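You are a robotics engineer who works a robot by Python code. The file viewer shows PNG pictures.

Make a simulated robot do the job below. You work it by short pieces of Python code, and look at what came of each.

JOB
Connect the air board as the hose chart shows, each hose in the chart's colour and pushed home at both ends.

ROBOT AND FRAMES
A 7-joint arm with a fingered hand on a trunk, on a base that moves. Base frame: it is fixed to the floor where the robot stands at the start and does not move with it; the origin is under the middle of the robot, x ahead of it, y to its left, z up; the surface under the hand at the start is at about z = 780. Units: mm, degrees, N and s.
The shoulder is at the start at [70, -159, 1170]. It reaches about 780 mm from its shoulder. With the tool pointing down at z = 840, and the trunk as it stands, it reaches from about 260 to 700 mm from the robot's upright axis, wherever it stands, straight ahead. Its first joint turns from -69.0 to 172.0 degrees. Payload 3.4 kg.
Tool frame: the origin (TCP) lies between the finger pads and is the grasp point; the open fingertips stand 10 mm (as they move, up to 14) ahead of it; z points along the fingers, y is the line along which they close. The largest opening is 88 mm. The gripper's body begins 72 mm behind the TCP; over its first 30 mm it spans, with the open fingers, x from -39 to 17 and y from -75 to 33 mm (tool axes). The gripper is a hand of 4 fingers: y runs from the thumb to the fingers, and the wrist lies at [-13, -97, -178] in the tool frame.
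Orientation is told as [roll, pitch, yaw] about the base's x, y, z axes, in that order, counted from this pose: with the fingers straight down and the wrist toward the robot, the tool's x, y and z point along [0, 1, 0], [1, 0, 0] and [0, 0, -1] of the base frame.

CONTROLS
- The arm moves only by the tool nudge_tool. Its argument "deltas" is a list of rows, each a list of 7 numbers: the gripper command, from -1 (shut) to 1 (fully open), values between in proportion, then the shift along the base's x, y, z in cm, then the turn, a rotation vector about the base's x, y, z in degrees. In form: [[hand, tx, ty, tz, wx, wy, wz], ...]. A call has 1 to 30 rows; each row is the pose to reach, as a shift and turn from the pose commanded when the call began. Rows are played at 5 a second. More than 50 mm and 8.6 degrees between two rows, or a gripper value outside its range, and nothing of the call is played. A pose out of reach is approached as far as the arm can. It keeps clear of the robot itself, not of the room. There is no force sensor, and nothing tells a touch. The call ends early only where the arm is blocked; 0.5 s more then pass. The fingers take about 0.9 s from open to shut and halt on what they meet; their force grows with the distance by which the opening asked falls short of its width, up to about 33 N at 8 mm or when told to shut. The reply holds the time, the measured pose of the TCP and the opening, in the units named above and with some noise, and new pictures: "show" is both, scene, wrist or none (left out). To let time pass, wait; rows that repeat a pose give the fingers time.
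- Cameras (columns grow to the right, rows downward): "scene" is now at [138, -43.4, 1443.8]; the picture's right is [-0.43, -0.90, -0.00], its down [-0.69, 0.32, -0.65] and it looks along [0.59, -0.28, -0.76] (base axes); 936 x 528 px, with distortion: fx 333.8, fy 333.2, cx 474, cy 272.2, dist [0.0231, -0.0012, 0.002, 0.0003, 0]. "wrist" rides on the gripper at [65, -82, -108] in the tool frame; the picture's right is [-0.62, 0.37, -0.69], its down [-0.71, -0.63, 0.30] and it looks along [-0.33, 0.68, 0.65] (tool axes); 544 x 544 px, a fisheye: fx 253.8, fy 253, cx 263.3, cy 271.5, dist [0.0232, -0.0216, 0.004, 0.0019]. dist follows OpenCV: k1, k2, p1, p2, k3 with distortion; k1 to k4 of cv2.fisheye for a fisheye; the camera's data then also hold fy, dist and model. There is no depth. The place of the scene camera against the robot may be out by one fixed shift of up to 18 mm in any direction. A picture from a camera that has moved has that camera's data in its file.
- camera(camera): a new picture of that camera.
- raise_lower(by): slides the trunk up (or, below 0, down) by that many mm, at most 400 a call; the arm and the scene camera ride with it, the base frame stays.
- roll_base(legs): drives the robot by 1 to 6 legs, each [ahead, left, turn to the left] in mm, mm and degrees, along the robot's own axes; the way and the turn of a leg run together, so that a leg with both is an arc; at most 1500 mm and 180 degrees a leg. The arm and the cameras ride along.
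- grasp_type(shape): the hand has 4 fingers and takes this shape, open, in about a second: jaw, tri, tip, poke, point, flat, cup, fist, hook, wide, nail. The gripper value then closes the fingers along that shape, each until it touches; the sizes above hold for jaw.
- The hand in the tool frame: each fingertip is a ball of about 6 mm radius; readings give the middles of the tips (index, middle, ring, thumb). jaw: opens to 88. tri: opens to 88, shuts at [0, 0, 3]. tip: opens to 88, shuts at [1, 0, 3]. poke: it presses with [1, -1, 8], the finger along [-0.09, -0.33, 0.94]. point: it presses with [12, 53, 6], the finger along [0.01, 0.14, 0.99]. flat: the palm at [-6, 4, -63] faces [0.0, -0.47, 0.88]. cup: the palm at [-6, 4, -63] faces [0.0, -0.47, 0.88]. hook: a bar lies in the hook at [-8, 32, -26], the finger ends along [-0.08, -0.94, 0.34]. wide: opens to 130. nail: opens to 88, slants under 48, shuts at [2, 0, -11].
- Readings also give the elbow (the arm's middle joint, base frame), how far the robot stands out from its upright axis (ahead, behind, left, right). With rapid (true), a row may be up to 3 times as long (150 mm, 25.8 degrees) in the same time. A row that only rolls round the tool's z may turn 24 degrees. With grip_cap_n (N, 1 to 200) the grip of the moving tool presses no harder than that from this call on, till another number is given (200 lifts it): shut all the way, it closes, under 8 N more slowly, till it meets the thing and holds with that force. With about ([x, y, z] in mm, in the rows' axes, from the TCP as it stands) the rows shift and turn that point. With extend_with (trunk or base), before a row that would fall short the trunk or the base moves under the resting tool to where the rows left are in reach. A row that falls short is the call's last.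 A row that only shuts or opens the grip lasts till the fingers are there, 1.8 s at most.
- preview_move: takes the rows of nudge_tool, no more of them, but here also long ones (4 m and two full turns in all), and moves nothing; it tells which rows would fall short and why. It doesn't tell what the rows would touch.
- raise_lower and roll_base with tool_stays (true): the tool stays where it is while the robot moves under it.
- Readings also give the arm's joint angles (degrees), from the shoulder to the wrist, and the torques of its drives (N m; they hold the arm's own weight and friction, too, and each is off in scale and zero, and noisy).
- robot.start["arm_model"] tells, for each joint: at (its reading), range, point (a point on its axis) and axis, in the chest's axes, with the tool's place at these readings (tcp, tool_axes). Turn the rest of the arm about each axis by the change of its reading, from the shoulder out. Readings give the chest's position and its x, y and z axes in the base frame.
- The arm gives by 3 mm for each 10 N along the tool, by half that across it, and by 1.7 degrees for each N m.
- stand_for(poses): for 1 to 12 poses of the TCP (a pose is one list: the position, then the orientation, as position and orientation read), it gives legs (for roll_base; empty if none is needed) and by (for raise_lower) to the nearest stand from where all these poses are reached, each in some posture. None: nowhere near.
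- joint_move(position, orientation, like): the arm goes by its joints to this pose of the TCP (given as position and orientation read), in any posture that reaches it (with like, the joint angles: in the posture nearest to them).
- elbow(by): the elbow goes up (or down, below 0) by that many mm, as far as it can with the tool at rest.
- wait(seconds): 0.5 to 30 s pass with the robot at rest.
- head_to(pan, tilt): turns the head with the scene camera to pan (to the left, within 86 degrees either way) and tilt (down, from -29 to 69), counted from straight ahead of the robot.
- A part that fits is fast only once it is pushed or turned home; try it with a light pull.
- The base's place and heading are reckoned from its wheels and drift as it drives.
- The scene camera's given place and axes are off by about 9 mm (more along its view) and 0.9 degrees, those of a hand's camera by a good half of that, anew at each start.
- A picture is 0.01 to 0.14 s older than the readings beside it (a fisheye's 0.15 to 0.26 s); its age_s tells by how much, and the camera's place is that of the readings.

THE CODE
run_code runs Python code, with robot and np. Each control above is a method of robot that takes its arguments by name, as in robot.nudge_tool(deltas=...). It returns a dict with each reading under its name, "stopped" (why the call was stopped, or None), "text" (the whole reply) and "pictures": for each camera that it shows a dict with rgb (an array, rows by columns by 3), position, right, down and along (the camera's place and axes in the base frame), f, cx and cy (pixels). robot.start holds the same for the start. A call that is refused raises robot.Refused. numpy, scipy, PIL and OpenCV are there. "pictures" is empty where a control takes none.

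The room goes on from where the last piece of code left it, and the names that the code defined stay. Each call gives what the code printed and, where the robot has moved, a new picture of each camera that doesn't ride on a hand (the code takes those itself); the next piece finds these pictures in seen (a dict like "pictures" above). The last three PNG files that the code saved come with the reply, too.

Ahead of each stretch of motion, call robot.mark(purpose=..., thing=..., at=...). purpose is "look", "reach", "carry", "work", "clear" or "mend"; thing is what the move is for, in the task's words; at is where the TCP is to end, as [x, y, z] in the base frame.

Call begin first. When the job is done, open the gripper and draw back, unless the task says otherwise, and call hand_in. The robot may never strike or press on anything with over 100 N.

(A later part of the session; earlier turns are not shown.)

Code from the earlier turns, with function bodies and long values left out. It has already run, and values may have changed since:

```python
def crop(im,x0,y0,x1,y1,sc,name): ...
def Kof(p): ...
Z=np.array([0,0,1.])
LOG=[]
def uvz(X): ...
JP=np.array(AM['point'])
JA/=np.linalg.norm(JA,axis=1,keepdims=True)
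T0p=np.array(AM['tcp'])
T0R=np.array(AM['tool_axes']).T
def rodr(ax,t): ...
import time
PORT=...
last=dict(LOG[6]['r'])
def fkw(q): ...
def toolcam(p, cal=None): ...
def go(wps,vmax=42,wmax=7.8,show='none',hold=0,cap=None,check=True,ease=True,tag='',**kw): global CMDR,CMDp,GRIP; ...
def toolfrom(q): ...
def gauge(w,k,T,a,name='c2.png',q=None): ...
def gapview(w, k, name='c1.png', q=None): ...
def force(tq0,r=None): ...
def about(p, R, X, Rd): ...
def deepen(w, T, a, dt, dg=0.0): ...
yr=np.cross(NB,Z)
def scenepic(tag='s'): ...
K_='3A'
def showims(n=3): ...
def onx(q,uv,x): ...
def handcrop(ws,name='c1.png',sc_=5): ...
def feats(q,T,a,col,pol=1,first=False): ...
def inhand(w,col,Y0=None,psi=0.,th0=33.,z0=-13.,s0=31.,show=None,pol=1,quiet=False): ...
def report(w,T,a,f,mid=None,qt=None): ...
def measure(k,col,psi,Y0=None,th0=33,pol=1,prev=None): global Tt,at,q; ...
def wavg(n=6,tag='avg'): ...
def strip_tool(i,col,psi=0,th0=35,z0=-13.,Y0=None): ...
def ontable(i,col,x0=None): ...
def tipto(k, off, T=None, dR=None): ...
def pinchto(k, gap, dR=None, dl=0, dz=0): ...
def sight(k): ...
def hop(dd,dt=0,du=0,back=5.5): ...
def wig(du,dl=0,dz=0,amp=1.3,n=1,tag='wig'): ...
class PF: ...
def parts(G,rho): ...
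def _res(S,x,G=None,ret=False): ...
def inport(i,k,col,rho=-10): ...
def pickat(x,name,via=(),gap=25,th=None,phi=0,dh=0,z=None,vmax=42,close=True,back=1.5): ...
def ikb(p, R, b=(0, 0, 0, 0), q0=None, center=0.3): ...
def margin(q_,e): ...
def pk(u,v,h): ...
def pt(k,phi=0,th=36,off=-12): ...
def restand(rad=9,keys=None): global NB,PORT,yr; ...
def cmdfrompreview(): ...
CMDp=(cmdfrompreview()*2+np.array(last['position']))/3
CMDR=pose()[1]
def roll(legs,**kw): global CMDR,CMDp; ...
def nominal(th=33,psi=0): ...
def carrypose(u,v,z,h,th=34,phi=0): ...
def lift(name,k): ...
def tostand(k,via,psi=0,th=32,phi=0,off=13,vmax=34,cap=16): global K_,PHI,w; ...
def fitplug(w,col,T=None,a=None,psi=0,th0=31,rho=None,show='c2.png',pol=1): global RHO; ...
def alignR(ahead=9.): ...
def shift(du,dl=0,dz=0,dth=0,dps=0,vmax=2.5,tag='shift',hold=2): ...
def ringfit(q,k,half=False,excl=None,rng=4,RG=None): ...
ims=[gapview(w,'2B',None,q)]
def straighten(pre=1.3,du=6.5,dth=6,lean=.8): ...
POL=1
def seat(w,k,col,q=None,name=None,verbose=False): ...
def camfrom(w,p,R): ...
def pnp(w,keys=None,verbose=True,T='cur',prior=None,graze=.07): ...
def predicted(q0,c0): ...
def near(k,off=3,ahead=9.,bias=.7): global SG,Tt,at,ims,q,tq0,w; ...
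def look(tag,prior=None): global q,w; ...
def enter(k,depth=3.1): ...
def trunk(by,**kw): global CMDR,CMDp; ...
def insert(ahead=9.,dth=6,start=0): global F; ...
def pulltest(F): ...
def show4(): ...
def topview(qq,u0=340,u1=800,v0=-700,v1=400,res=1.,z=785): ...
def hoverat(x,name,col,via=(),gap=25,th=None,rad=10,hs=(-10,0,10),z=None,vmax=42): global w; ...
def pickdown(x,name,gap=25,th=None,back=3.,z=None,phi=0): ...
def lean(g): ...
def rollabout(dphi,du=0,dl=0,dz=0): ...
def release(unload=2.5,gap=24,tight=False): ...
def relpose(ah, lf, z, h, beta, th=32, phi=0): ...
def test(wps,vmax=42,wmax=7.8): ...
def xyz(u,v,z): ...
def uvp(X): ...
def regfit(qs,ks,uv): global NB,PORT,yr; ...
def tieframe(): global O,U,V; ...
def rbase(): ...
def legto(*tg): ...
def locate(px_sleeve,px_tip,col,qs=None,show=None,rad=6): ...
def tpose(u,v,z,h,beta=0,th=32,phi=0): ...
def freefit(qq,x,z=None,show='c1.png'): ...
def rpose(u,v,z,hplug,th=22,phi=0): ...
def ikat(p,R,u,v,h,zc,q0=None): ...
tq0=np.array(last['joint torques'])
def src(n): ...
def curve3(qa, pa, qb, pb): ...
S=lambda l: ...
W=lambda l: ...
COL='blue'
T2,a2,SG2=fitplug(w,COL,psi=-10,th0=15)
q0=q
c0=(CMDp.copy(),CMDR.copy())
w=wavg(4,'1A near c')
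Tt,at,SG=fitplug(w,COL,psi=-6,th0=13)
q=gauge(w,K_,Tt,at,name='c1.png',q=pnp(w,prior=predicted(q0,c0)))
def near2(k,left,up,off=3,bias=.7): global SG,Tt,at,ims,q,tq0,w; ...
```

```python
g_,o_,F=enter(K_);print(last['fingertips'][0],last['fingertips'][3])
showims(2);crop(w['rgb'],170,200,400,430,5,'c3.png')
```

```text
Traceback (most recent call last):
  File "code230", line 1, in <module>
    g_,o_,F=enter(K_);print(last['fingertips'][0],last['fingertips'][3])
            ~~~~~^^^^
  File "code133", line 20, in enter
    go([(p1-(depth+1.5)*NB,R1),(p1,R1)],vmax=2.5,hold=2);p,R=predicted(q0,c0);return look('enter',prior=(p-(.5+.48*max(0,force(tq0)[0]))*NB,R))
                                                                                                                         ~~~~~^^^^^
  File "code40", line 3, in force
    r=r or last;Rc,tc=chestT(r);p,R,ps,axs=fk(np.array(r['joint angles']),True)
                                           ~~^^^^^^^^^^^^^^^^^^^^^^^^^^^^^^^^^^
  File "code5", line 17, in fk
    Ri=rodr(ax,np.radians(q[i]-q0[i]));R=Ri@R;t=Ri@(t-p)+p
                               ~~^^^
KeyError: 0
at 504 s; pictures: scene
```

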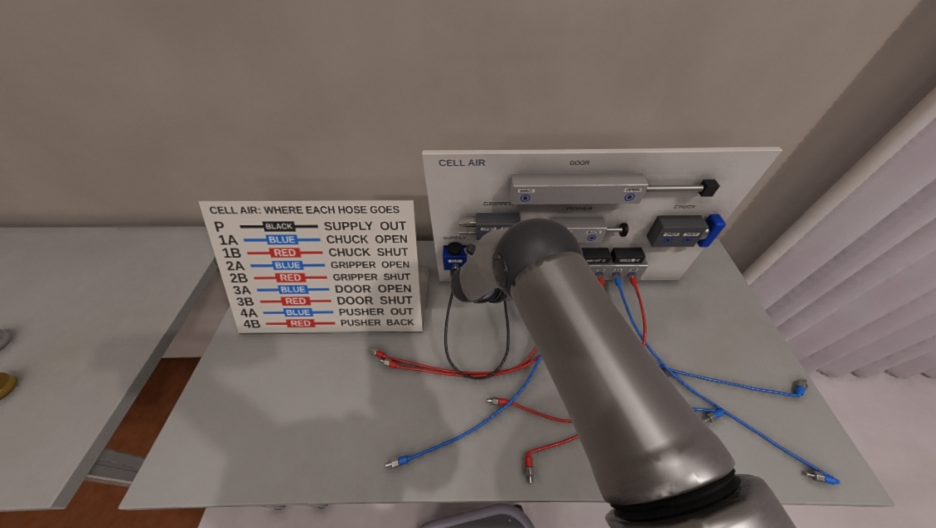

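```python
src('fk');print(robot.start['arm_model'].keys() if isinstance(robot.start['arm_model'],dict) else robot.start['arm_model'])
import types
used=set()
def names_of(c):
    s=set(c.co_names)
    for k in c.co_consts:
        if isinstance(k,types.CodeType): s|=names_of(k)
    return s
for k,v in list(globals().items()):
    if isinstance(v,types.FunctionType): 
        for n in names_of(v.__code__):
            if n in globals() and not callable(globals()[n]) and not isinstance(globals()[n],types.ModuleType): used.add((n,k))
    if isinstance(v,type) and v.__name__=='PF':
        for m in vars(v).values():
            if isinstance(m,types.FunctionType):
                for n in names_of(m.__code__):
                    if n in globals() and not callable(globals()[n]) and not isinstance(globals()[n],types.ModuleType): used.add((n,'PF'))
from collections import defaultdict
dd_=defaultdict(list)
for n,k in used: dd_[n].append(k)
for n in sorted(dd_): print(n,dd_[n][:4])
```

```text
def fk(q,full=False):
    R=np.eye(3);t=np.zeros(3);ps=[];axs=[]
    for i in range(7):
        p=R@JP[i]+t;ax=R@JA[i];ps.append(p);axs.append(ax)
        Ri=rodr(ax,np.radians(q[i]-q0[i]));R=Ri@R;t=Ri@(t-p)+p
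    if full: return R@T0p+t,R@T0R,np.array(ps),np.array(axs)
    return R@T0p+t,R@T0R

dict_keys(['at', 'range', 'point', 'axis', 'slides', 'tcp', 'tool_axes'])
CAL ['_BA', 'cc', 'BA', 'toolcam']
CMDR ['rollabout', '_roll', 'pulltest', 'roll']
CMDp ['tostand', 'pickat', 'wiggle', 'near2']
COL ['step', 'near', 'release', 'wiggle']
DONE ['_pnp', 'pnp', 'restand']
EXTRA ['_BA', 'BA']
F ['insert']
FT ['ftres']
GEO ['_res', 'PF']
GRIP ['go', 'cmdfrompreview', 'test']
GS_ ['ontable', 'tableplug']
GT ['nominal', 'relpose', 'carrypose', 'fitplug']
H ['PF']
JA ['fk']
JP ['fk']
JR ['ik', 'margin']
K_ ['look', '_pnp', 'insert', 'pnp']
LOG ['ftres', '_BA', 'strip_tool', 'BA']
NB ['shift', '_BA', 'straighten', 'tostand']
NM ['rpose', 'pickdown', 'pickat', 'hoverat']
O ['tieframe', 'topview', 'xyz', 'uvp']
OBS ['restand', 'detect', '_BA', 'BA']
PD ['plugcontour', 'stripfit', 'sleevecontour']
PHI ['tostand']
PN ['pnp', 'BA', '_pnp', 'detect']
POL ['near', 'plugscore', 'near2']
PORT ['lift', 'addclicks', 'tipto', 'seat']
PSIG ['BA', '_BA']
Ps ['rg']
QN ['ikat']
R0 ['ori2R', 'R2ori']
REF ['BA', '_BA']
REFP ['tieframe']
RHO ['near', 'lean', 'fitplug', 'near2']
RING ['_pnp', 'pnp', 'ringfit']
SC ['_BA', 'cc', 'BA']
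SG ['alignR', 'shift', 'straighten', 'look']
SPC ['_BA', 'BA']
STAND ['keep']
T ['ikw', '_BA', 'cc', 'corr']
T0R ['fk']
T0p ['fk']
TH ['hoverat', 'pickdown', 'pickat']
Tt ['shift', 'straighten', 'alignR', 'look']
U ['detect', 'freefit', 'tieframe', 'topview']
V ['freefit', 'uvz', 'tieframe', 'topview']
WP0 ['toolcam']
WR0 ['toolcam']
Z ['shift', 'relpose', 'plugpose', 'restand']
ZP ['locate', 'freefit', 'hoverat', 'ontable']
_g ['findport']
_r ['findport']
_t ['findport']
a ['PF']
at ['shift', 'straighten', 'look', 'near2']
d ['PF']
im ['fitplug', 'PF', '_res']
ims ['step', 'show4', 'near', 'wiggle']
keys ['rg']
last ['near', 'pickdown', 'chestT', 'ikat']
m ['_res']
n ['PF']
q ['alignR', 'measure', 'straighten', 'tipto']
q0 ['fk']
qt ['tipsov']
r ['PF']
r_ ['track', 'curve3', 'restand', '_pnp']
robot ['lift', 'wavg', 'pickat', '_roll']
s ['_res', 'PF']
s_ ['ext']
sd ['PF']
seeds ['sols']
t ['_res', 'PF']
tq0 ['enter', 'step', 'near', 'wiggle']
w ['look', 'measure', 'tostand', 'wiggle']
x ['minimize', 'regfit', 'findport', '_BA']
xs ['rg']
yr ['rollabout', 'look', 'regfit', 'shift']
at 504 s; pictures: none, as the robot has not moved
```

```python
QZERO=np.array(robot.start['arm_model']['at'],float)
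def fk(q,full=False):
    R=np.eye(3);t=np.zeros(3);ps=[];axs=[]
    for i in range(7):
        p=R@JP[i]+t;ax=R@JA[i];ps.append(p);axs.append(ax)
        Ri=rodr(ax,np.radians(q[i]-QZERO[i]));R=Ri@R;t=Ri@(t-p)+p
    if full: return R@T0p+t,R@T0R,np.array(ps),np.array(axs)
    return R@T0p+t,R@T0R
print(fkw(np.array(last['joint angles']))[0]-np.array(last['position']))
pr=tipto(K_,-3.1)  # only for the prior below
p,R=toolfrom(q);pp=PORT[K_]+3.1*NB-R@Tt
g_,o_,F=look('enter',prior=(pp-(.5+.48*max(0,force(tq0)[0]))*NB,R));print(last['fingertips'][0],last['fingertips'][3])
showims(2);crop(w['rgb'],170,200,400,430,5,'c3.png')
```

```text
[-0.5  0.1  0.5]
enter: gap 10.7 off 1.0 | F [ 4.4 -1.5 -0.5] fg 5.5 | pinch before 30.6 left -3.5 up -5.2 | tip(est) before -1.6 deep -0.7 across -0.0 | cam before 13 | 4 rings
[4.1, 6.2, -9.6] [1.0, -12.8, -11.5]
at 504 s; pictures: c1.png, c3.png
```

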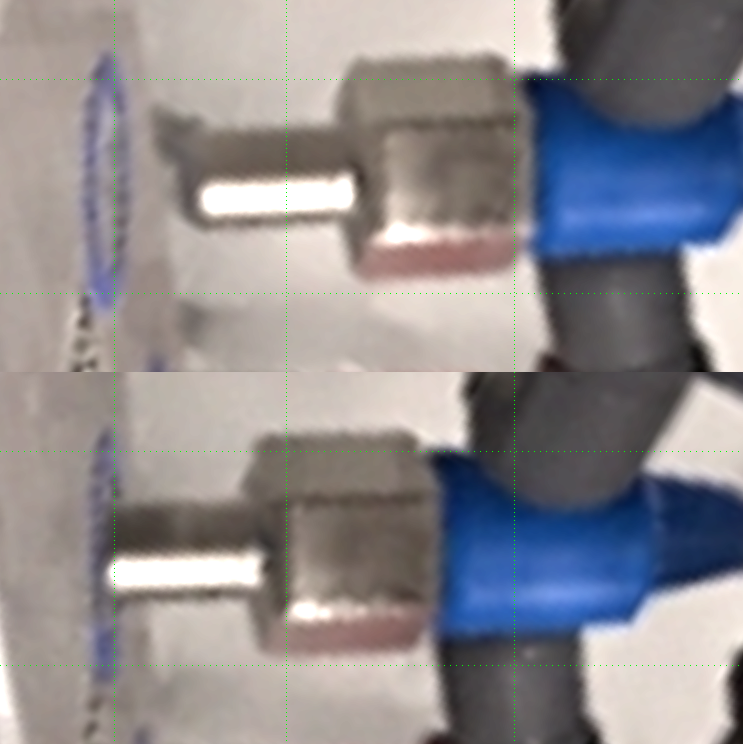

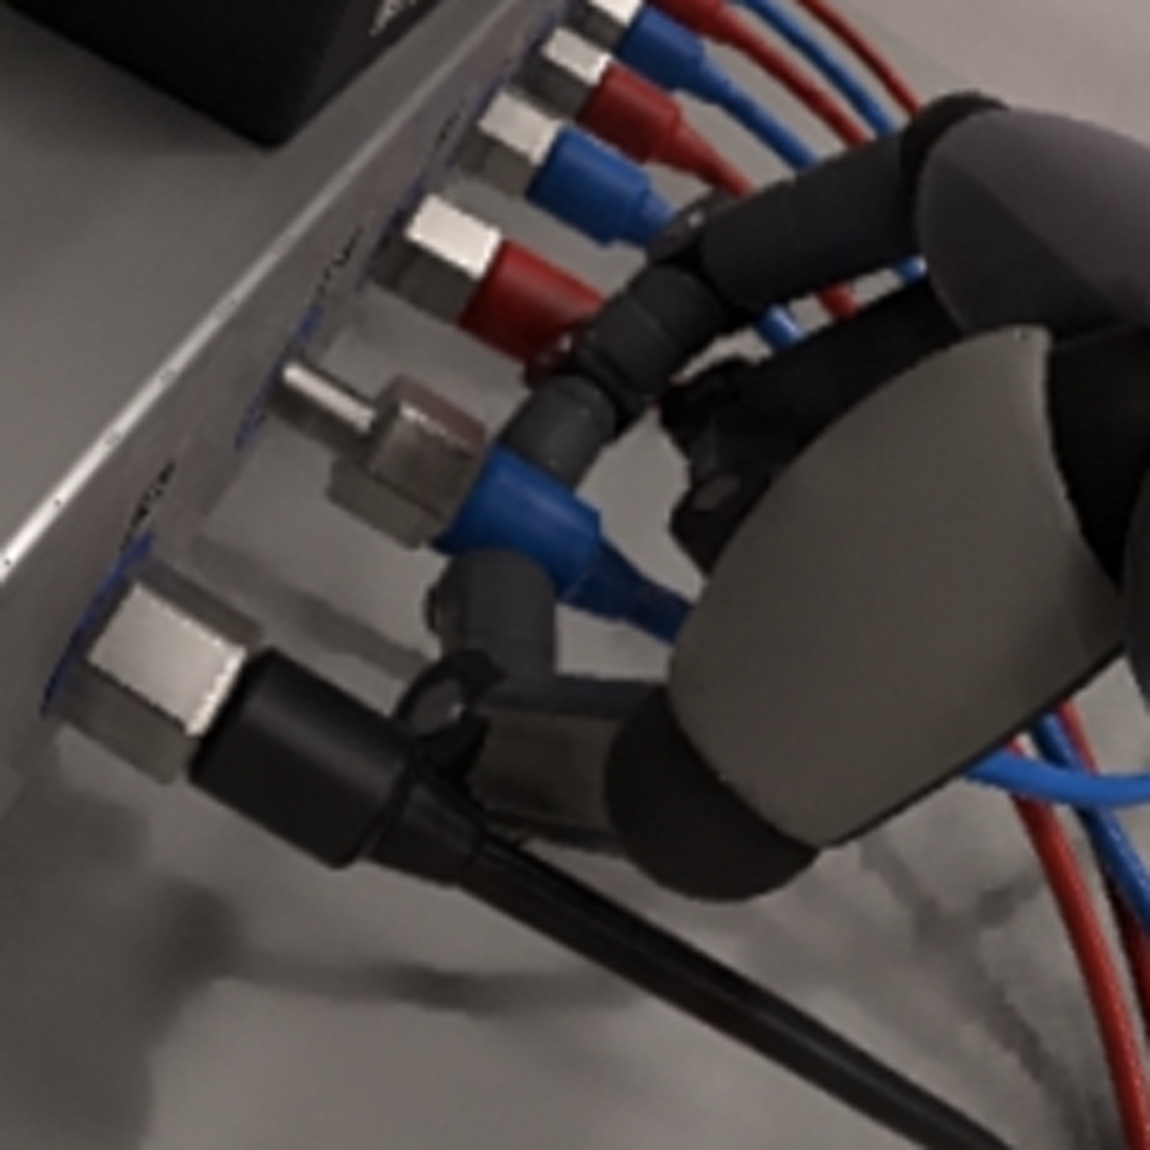

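```python
def straighten2(pre=1.0,du=6.5,dth=6,lean=.8,dphi=0,up=0):
    p,R=toolfrom(q);e=p+R@(Tt-SG*at)-PORT[K_];lat=-(e-NB*(e@NB))*1.1+up*Z;X=CMDp+CMDR@(Tt-SG*at);c0=CMDp.copy()
    ax=np.cross(NB,q['position']-PORT[K_]);ax/=np.linalg.norm(ax);ax=ax*.35+CMDR[:,1]*.65;ax/=np.linalg.norm(ax)
    p1,R1=about(CMDp,CMDR,X,rodr(NB,np.radians(dphi*.7)))
    p2,R2=about(CMDp,CMDR,X,rodr(NB,np.radians(dphi))@rodr(ax,np.radians(dth)))
    go([(c0+pre*NB,CMDR),(p1+(pre+1.5)*NB+lat,R1),(p2+du*NB+lat-lean*yr,R2)],vmax=2.5,wmax=2.4,hold=2,ease=False);return look('straighten')
g_,o_,F=straighten2(pre=.6,du=5.5,dth=7,lean=.3,dphi=8);print(last['fingertips'][0],last['fingertips'][3])
showims(2);crop(w['rgb'],170,200,400,430,5,'c3.png')
```

```text
straighten: gap 6.4 off -0.5 | F [7.  2.2 0.1] fg 5.5 | pinch before 27.2 left -1.5 up -1.4 | tip(est) before -4.0 deep -8.1 across -3.4 | cam before 24 | 5 rings
[5.0, 6.8, -9.8] [2.4, -12.1, -11.2]
at 506 s; pictures: scene, c1.png, c3.png
```

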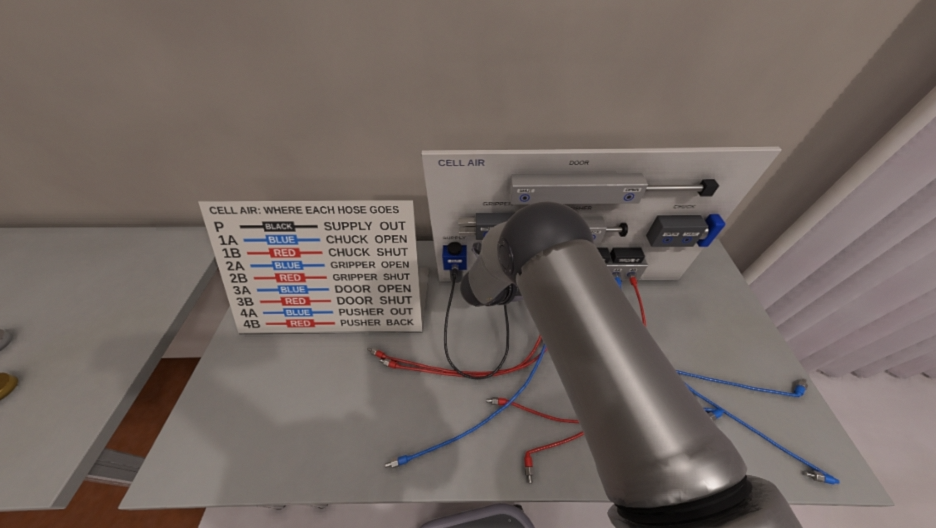

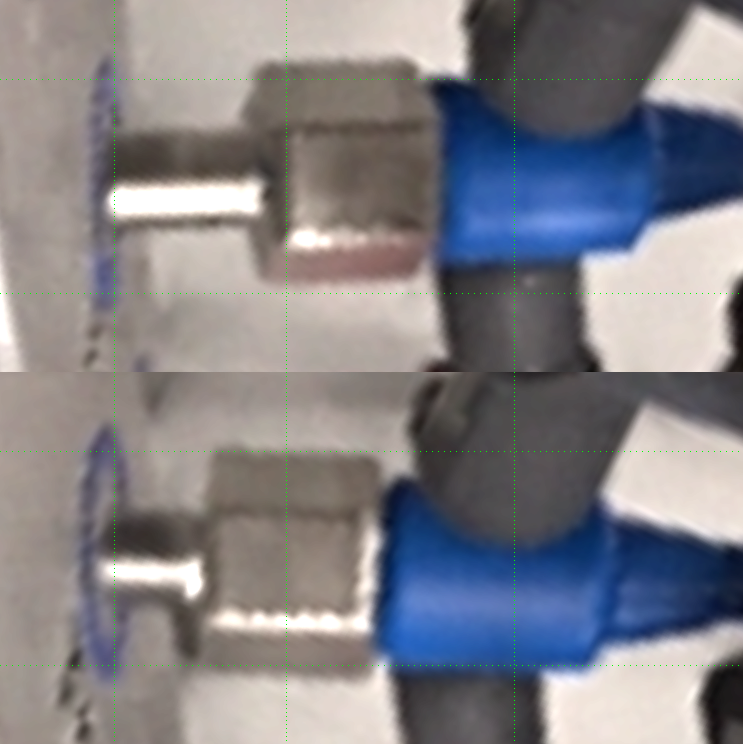

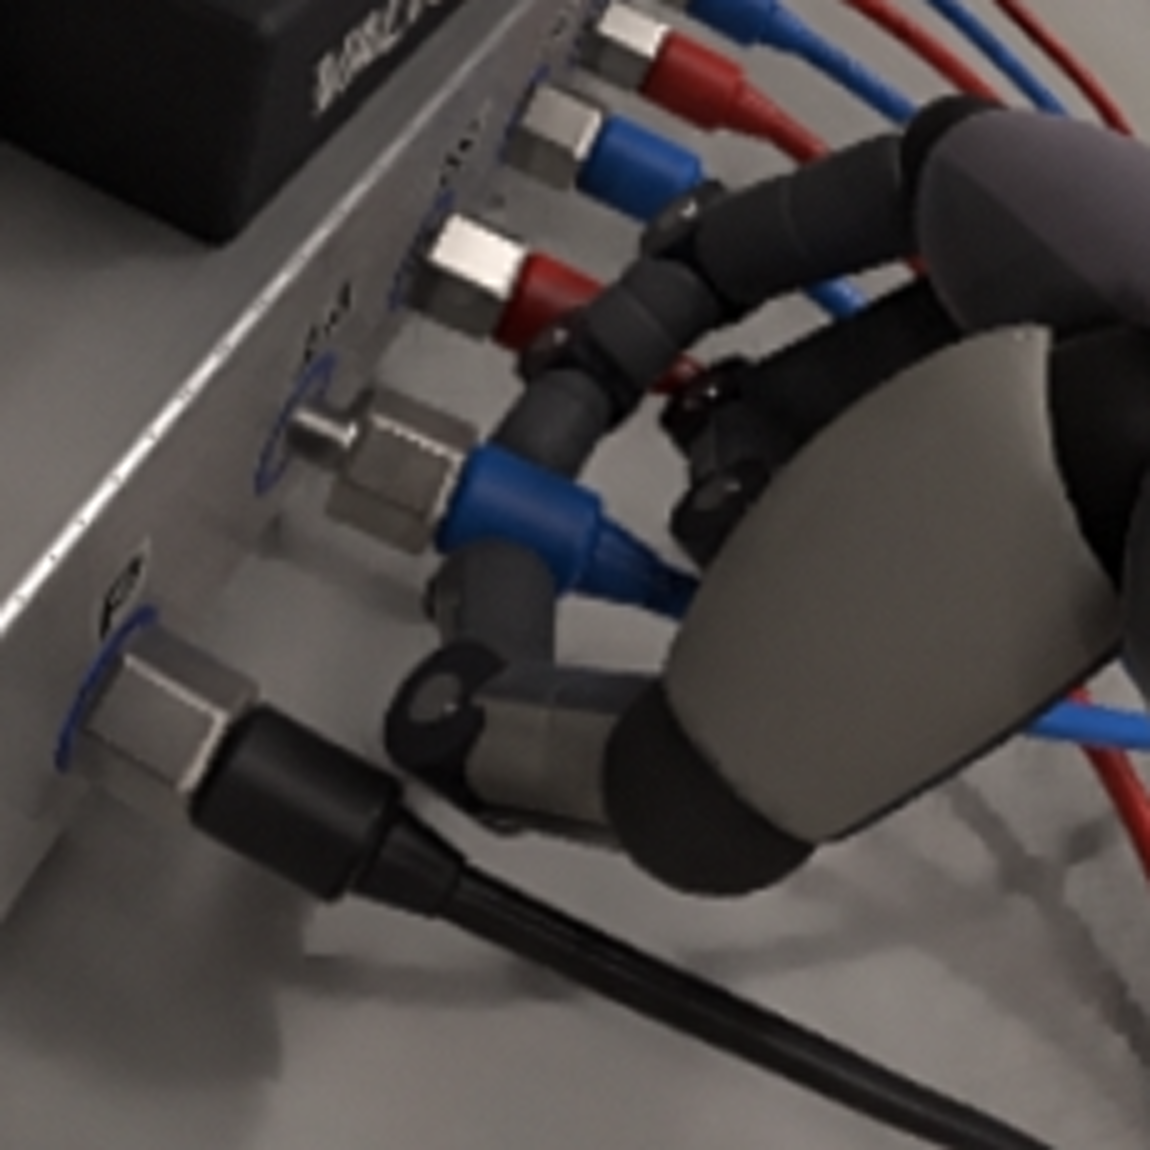

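```python
g_,o_,F=wig(9.0,2.4,.8,amp=1.3,n=2);print(last['fingertips'][0],last['fingertips'][3])
showims(2);crop(w['rgb'],170,200,400,430,5,'c3.png')
```

```text
wig: gap 3.6 off -0.4 | F [16.4  3.7 -0.9] fg 6.2 | pinch before 22.5 left -0.5 up -0.8 | tip(est) before -8.7 deep -9.4 across -3.2 | cam before 20 | 5 rings
[4.7, 7.7, -9.7] [0.4, -12.1, -12.2]
at 508 s; pictures: scene, c1.png, c3.png
```

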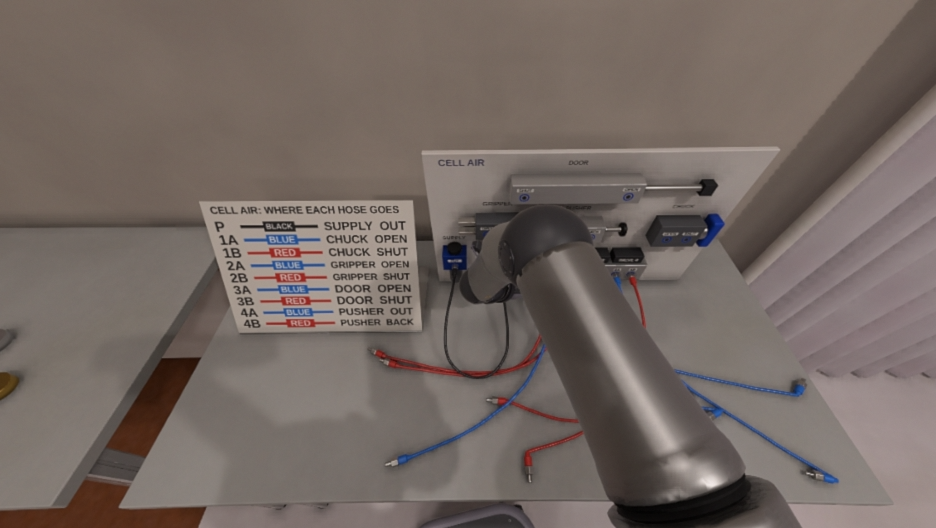

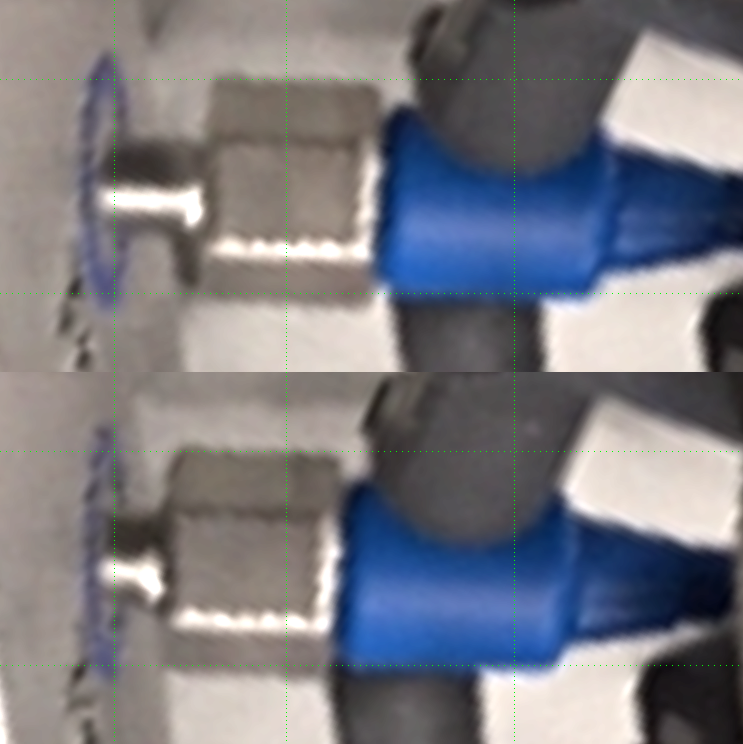

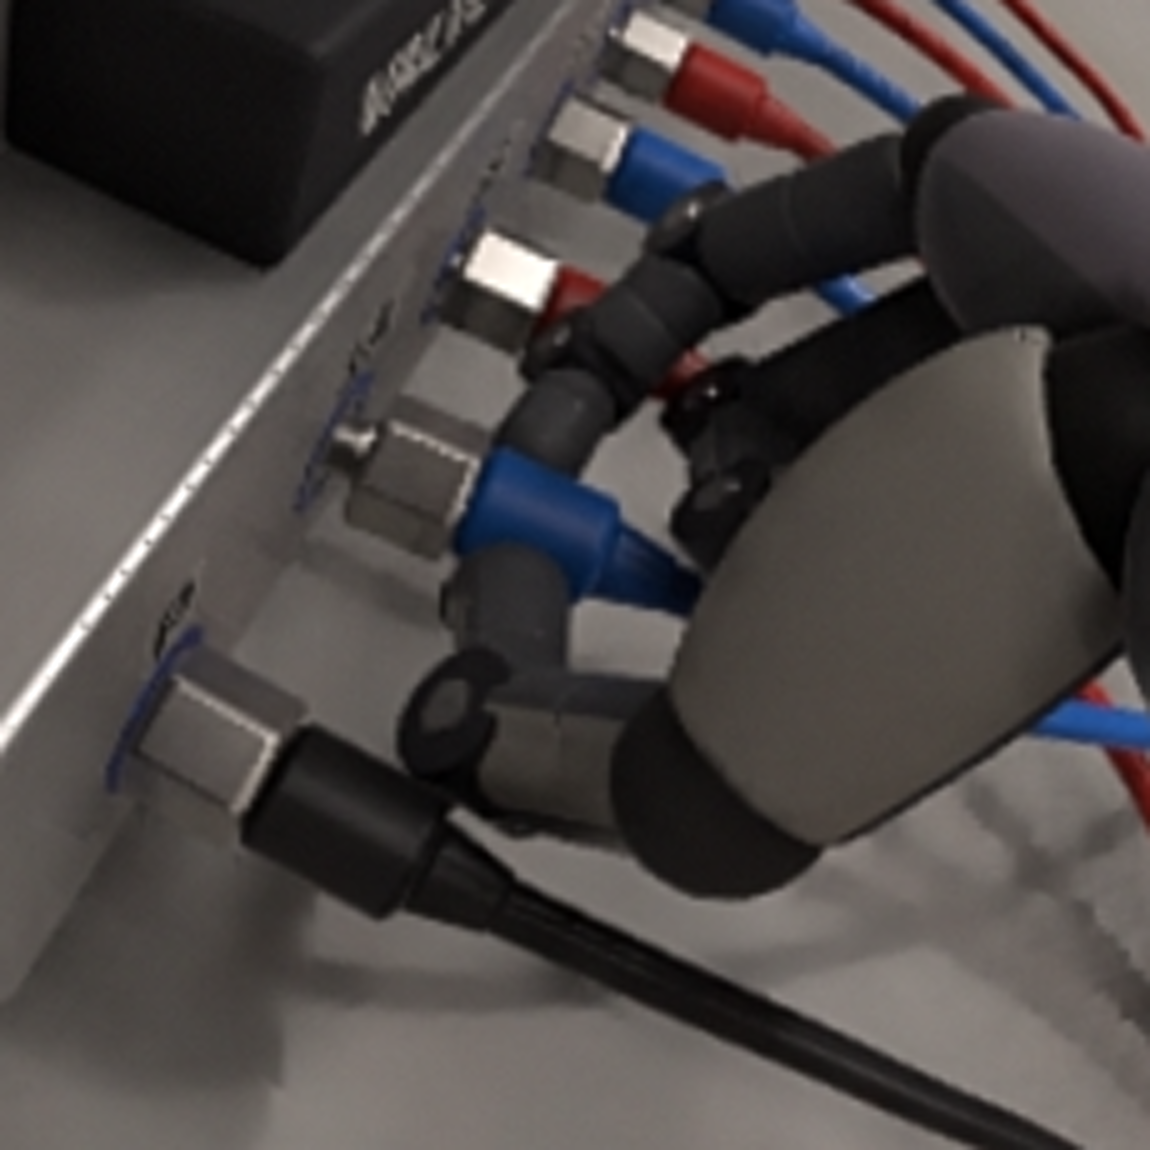

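```python
xx=lean(g_)
for i,l in enumerate(LOG):
    if 'wig' in l['tag'] or 'roll' in l['tag']: print(i,l['tag'],end='; ')
crop(w['rgb'],200,290,300,390,10,'c3.png')
```

```text
in port: across -0.5 deep 3.8 | turn in picture 2.8 lean -1.4 roll -0.2 cost 4.1
35 4B wig; 36 4B wig; 37 4B wig; 73 1B wig; 74 1B wig; 75 1B wig; 83 3A wig; 84 3A wig; 103 3A wig; 104 3A wig; 109 roll; 117 2B wig; 125 P wig; 133 SO wig; 134 SO wig; 142 4A wig; 150 2A wig; 151 2A wig; 160 3B wig; 161 3B wig; 162 3B wig; 163 3B wig; 164 3B wig; 165 3B wig; 168 roll; 172 roll; 178 roll; 187 roll; 196 4B wig; 205 roll; 239 1A wig;
at 508 s; pictures: c3.png
```

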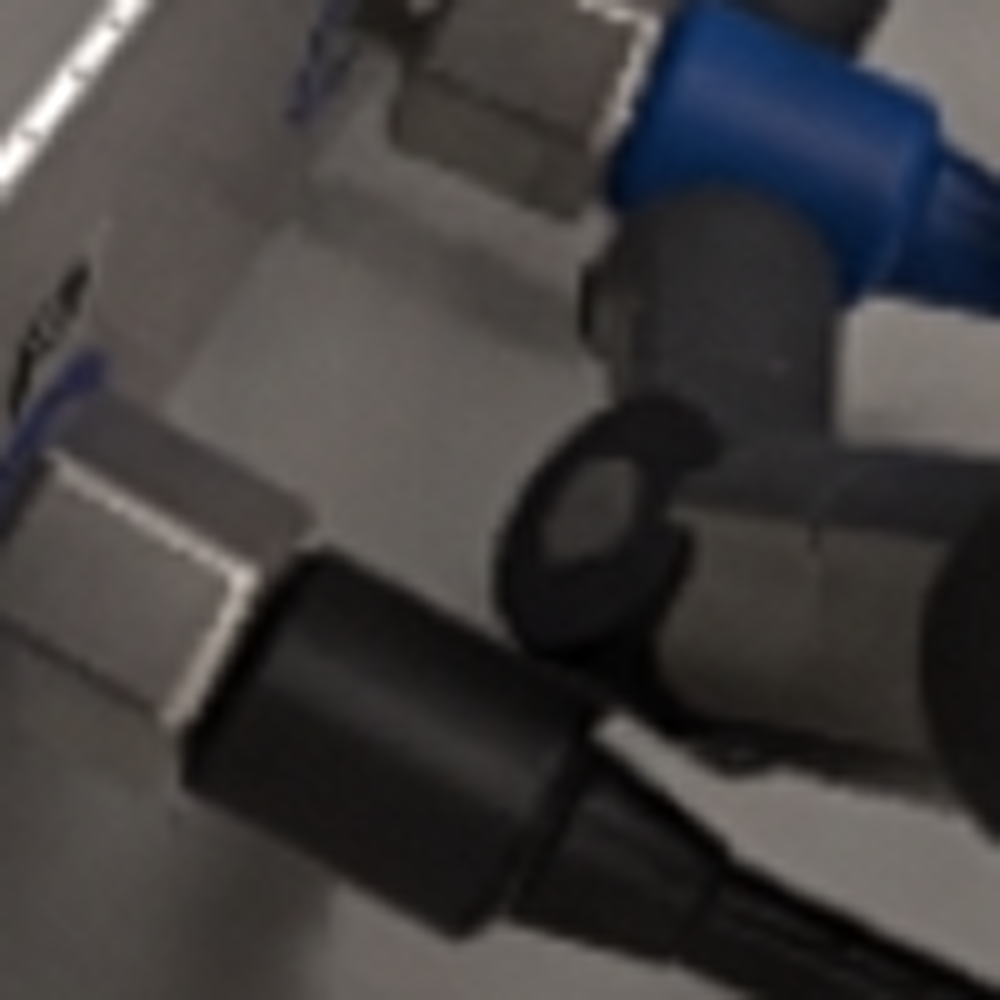

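```python
print(LOG[196].keys())
for i in [123,124,125,139,140,141,142,147,148,149,150,151,157,158,159,160,161,162,163,164,165,166,193,194,195,196,236,237,238,239]:
    l=LOG[i];r=l.get('r') or l.get('st') or l
    try: print(i,l['tag'],r['fingertips'][0],r['fingertips'][3],r['finger_gap'])
    except Exception as ex: print(i,l['tag'],[k for k in r.keys()]);break
```

```text
dict_keys(['position', 'right', 'down', 'along', 'f', 'cx', 'cy', 'fy', 'dist', 'model', 'age_s', 'rgb', 'cam', 'tag', 'stand', 'r', 'id', 'obs'])
123 P enter [3.2, 7.6, -9.8] [2.5, -11.6, -10.6] 5.7
124 P straighten [3.2, 7.6, -9.8] [2.5, -11.6, -10.6] 5.7
125 P wig [2.7, 9.0, -9.6] [2.5, -11.6, -10.6] 5.7
139 4A near [3.4, 7.9, -10.3] [1.8, -12.8, -10.8] 5.6
140 4A enter [3.4, 7.9, -10.3] [1.8, -12.8, -10.8] 5.6
141 4A straighten [3.4, 7.9, -10.3] [2.3, -12.4, -12.6] 5.5
142 4A wig [2.8, 8.0, -10.7] [1.6, -11.7, -10.7] 5.7
147 2A near [2.9, 7.1, -10.2] [2.1, -13.1, -11.7] 6.4
148 2A enter [2.9, 7.1, -10.2] [2.1, -13.1, -11.7] 6.4
149 2A straighten [2.9, 7.1, -10.2] [2.1, -13.1, -11.7] 6.3
150 2A wig [3.5, 8.2, -11.3] [0.8, -11.7, -11.3] 7.0
151 2A wig [1.7, 8.6, -10.0] [0.8, -11.7, -11.3] 6.9
157 3B near [2.8, 7.7, -9.8] [3.7, -12.4, -12.4] 6.5
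158 3B enter [2.8, 7.7, -9.8] [3.7, -12.4, -12.4] 5.9
159 3B straighten [3.5, 7.5, -10.0] [1.0, -11.8, -12.4] 5.3
160 3B wig [3.0, 8.9, -8.8] [-0.2, -11.1, -11.8] 5.6
161 3B wig [1.8, 9.2, -9.2] [-0.2, -11.1, -11.8] 5.6
162 3B wig [1.8, 9.2, -9.2] [-0.2, -11.1, -11.8] 5.7
163 3B wig [1.8, 9.2, -9.2] [4.3, -11.0, -12.4] 6.7
164 3B wig [1.8, 9.2, -9.2] [3.4, -12.0, -11.7] 6.5
165 3B wig [3.0, 9.0, -8.5] [3.0, -12.1, -12.1] 6.1
166 3B pull [2.7, 8.3, -9.9] [3.6, -12.3, -11.1] 5.7
193 4B near [3.1, 8.0, -11.6] [1.9, -11.8, -12.5] 6.8
194 4B enter [3.1, 8.1, -9.4] [1.9, -11.8, -12.5] 6.8
195 4B straighten [3.1, 8.1, -9.4] [1.9, -11.8, -12.5] 6.7
196 4B wig [3.1, 8.7, -9.8] [0.9, -11.1, -12.1] 6.7
236 1A near [3.0, 7.0, -10.3] [1.0, -12.8, -11.5] 6.2
237 1A enter [4.1, 6.2, -9.6] [1.0, -12.8, -11.5] 5.5
238 1A straighten [5.0, 6.8, -9.8] [2.4, -12.1, -11.2] 5.5
239 1A wig [4.7, 7.7, -9.7] [0.4, -12.1, -12.2] 6.2
at 508 s; pictures: none, as the robot has not moved
```

```python
p,R=toolfrom(q);print('tool y',uvz(R[:,1]*100),'tool z',uvz(R[:,2]*100))
rollabout(-3,du=-.8,dl=.3,dz=.3)
g_,o_,F=wig(1.6,.3,.3,amp=1.3,n=1);print(last['fingertips'][0],last['fingertips'][3])
showims(2);crop(w['rgb'],170,200,400,430,5,'c3.png')
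```

```text
tool y [  2.1 -99.9   4.5] tool z [ 53.3  -2.7 -84.6]
wig: gap 3.5 off -0.3 | F [18.5  4.8  0.6] fg 6.2 | pinch before 22.1 left -0.3 up -1.1 | tip(est) before -9.1 deep -9.3 across -2.8 | cam before 20 | 4 rings
[4.7, 7.7, -9.7] [0.7, -11.5, -12.7]
at 510 s; pictures: scene, c1.png, c3.png
```

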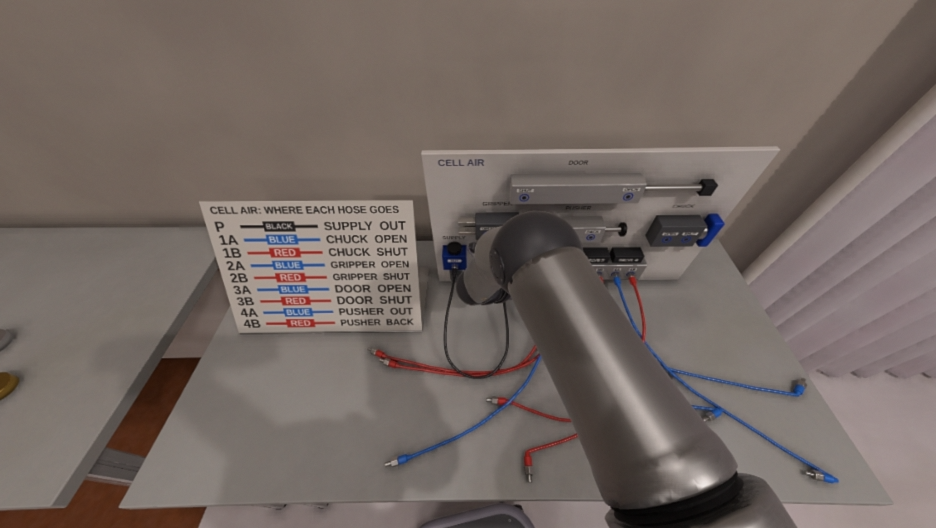

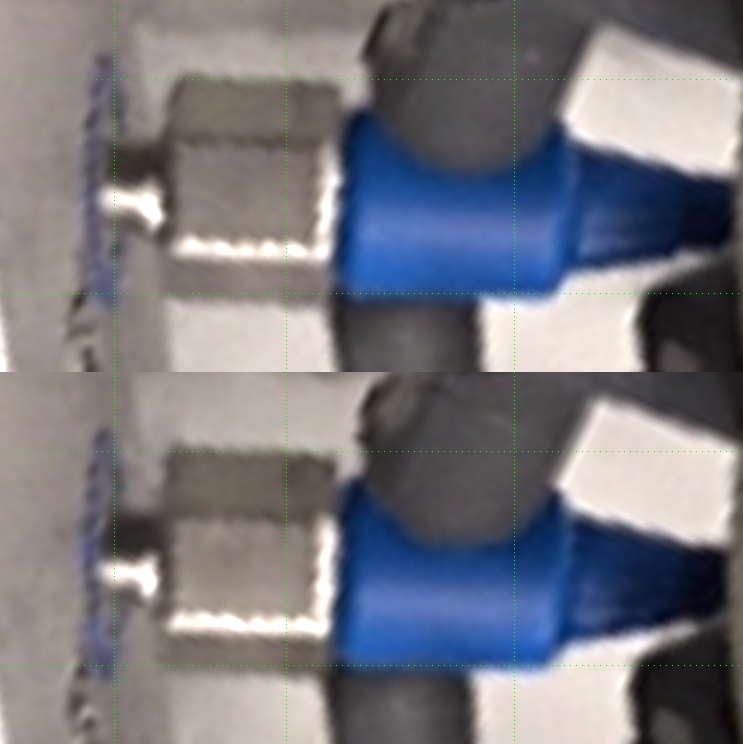

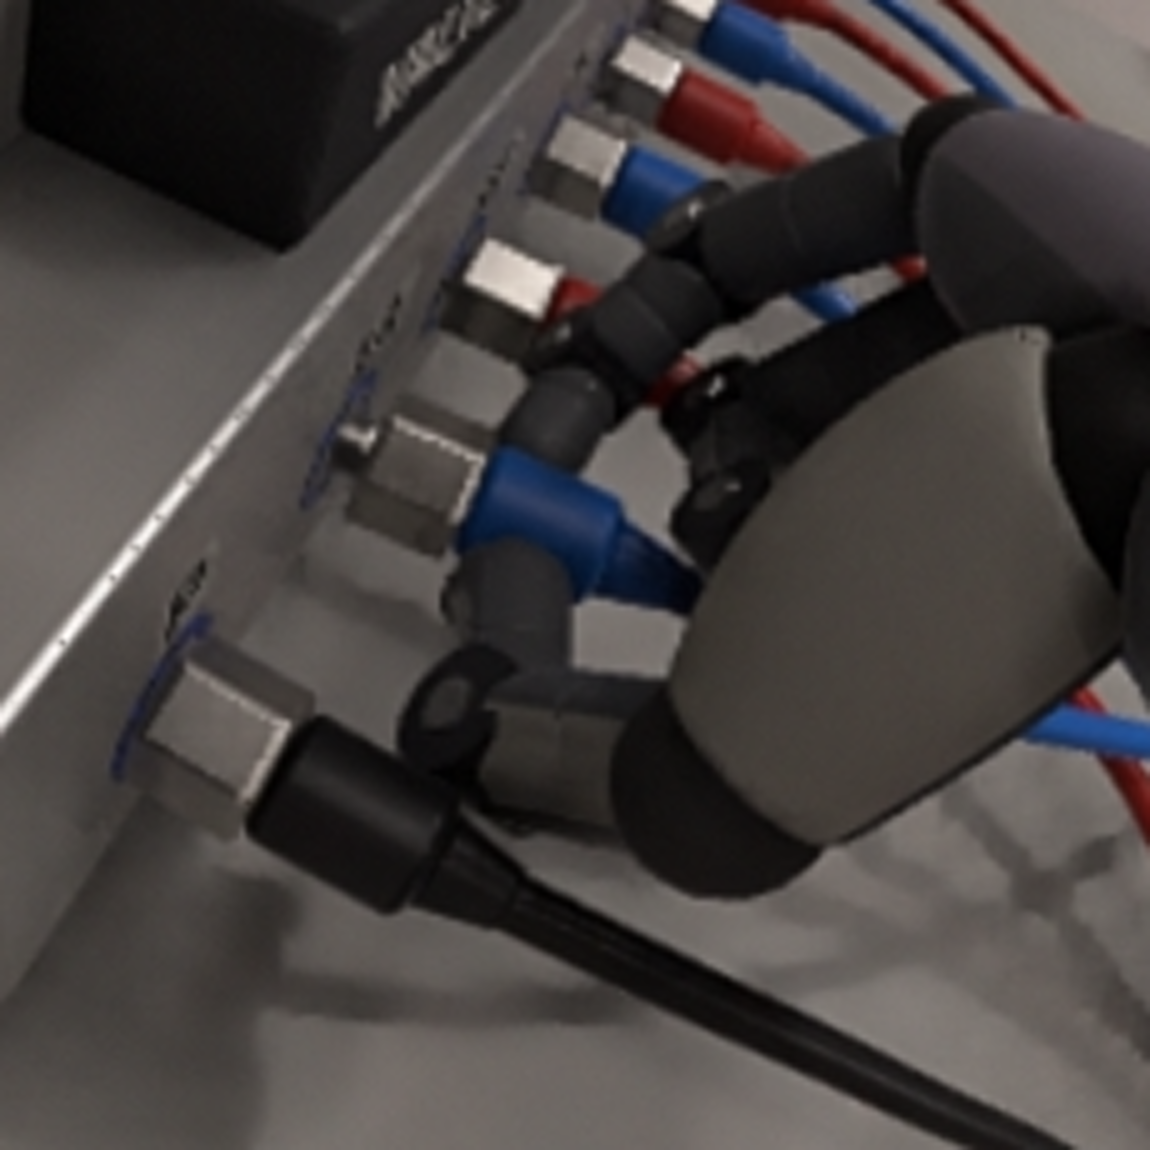

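```python
rollabout(7,du=-1.8,dl=-.3,dz=.3)
g_,o_,F=wig(1.6,0,0,amp=1.3,n=1);print(last['fingertips'][0],last['fingertips'][3])
showims(2);crop(w['rgb'],170,200,400,430,5,'c3.png')
```

```text
wig: gap 0.7 off 2.9 | F [13.8  2.9 -1.3] fg 6.1 | pinch before 20.2 left 1.0 up 0.1 | tip(est) before -11.1 deep -10.8 across -2.5 | cam before 18 | 4 rings
[4.7, 7.7, -9.7] [0.7, -11.5, -12.7]
at 513 s; pictures: scene, c1.png, c3.png
```

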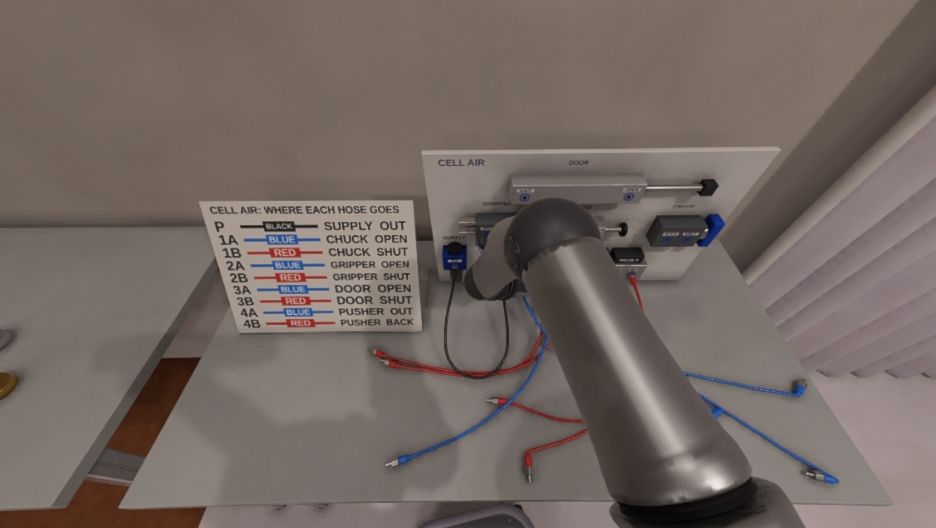

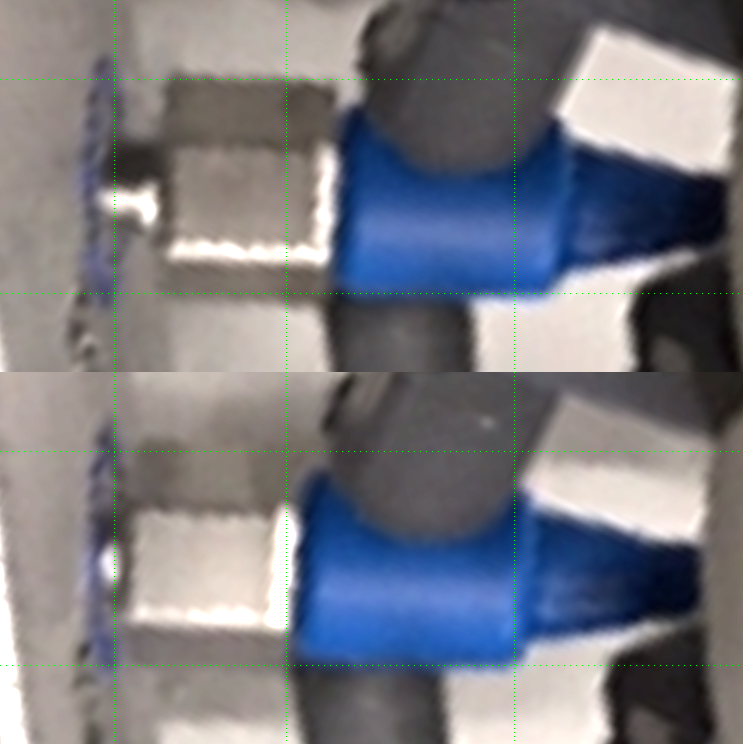

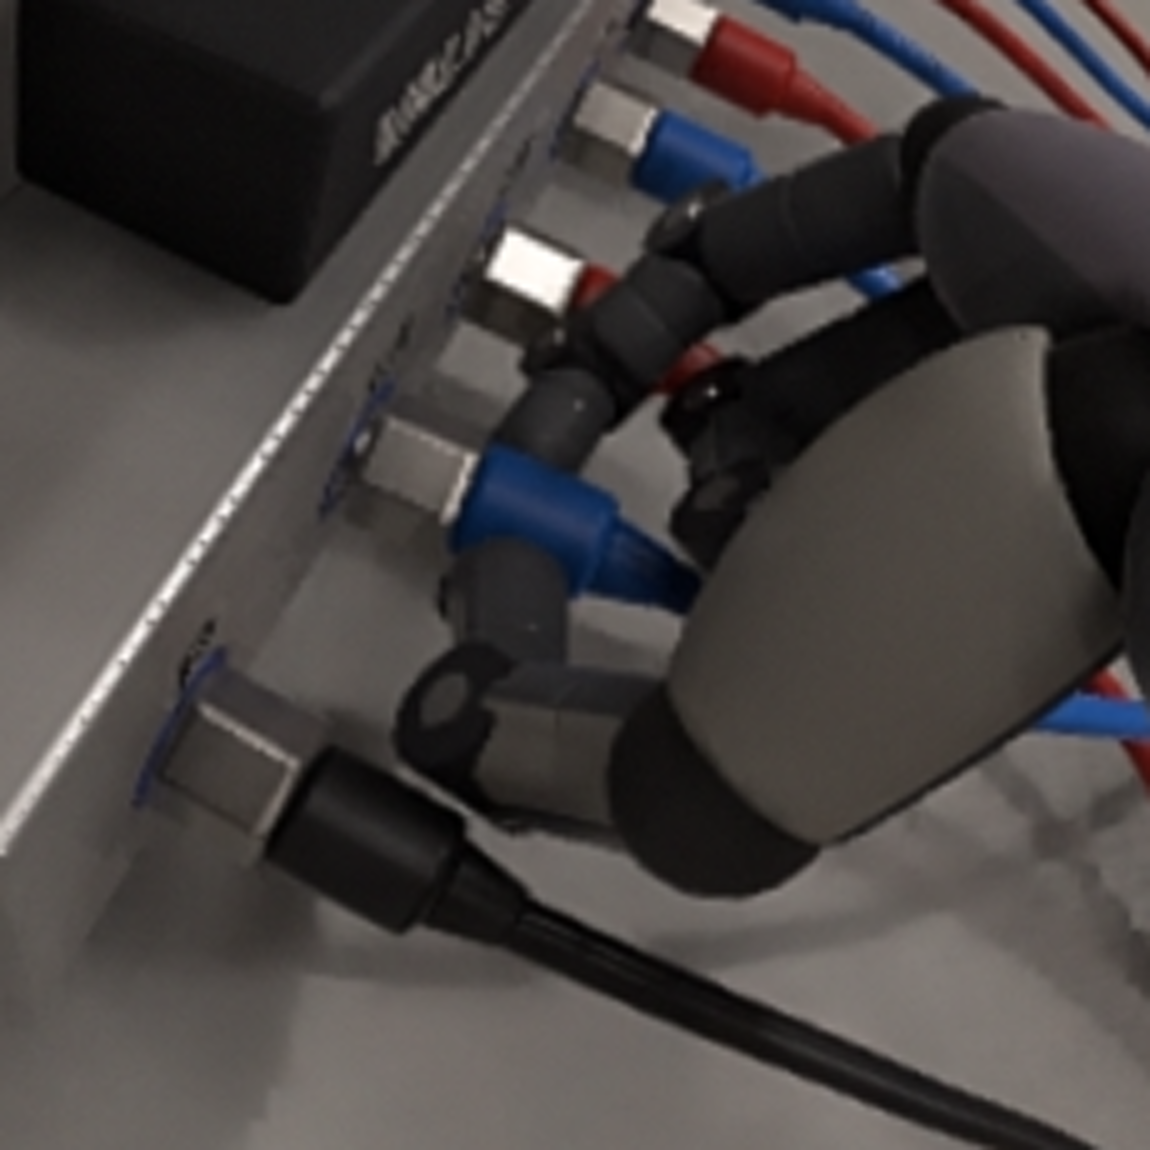

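```python
g_,o_,F=wig(1.6,-.8,.4,amp=1.1,n=1);print(last['fingertips'][0],last['fingertips'][3])
showims(2)
```

```text
wig: gap -0.2 off 2.9 | F [14.8  1.5  0.4] fg 6.1 | pinch before 19.2 left 0.7 up 0.3 | tip(est) before -12.1 deep -10.8 across -2.8 | cam before 16 | 6 rings
[4.7, 7.7, -9.7] [0.7, -11.5, -12.7]
at 514 s; pictures: scene, c1.png
```

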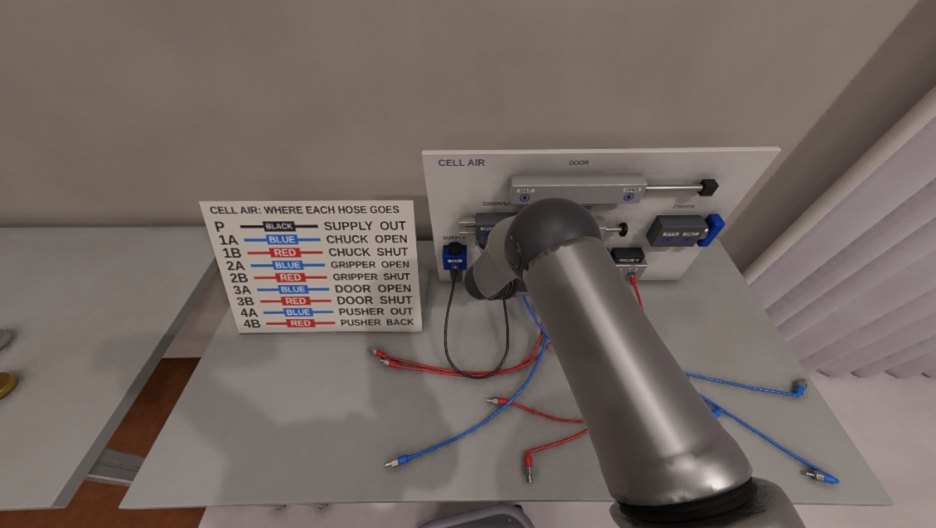

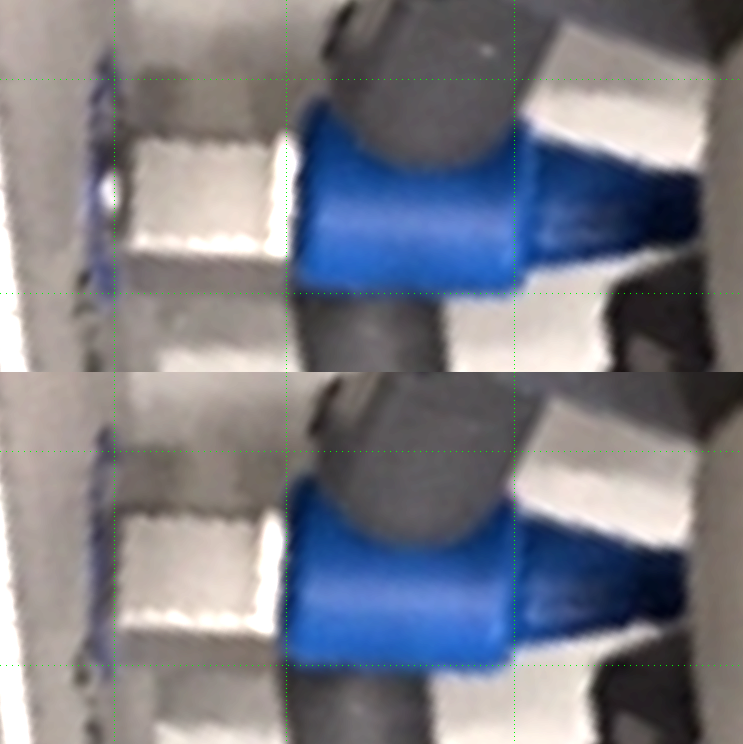

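```python
g_,o_,F=pulltest(F);showims(2)
qs=scenepic();crop(qs['rgb'],660,350,860,500,6,'c2.png');crop(w['rgb'],0,0,544,544,2,'c3.png')
```

```text
pull: gap -0.3 off 2.8 | F [-3.7 -0.1  1.8] fg 5.2 | pinch before 20.9 left 0.3 up 0.3 | tip(est) before -10.3 deep -10.7 across -3.1 | cam before 19 | 6 rings
at 516 s; pictures: scene, c1.png, c2.png, c3.png
```

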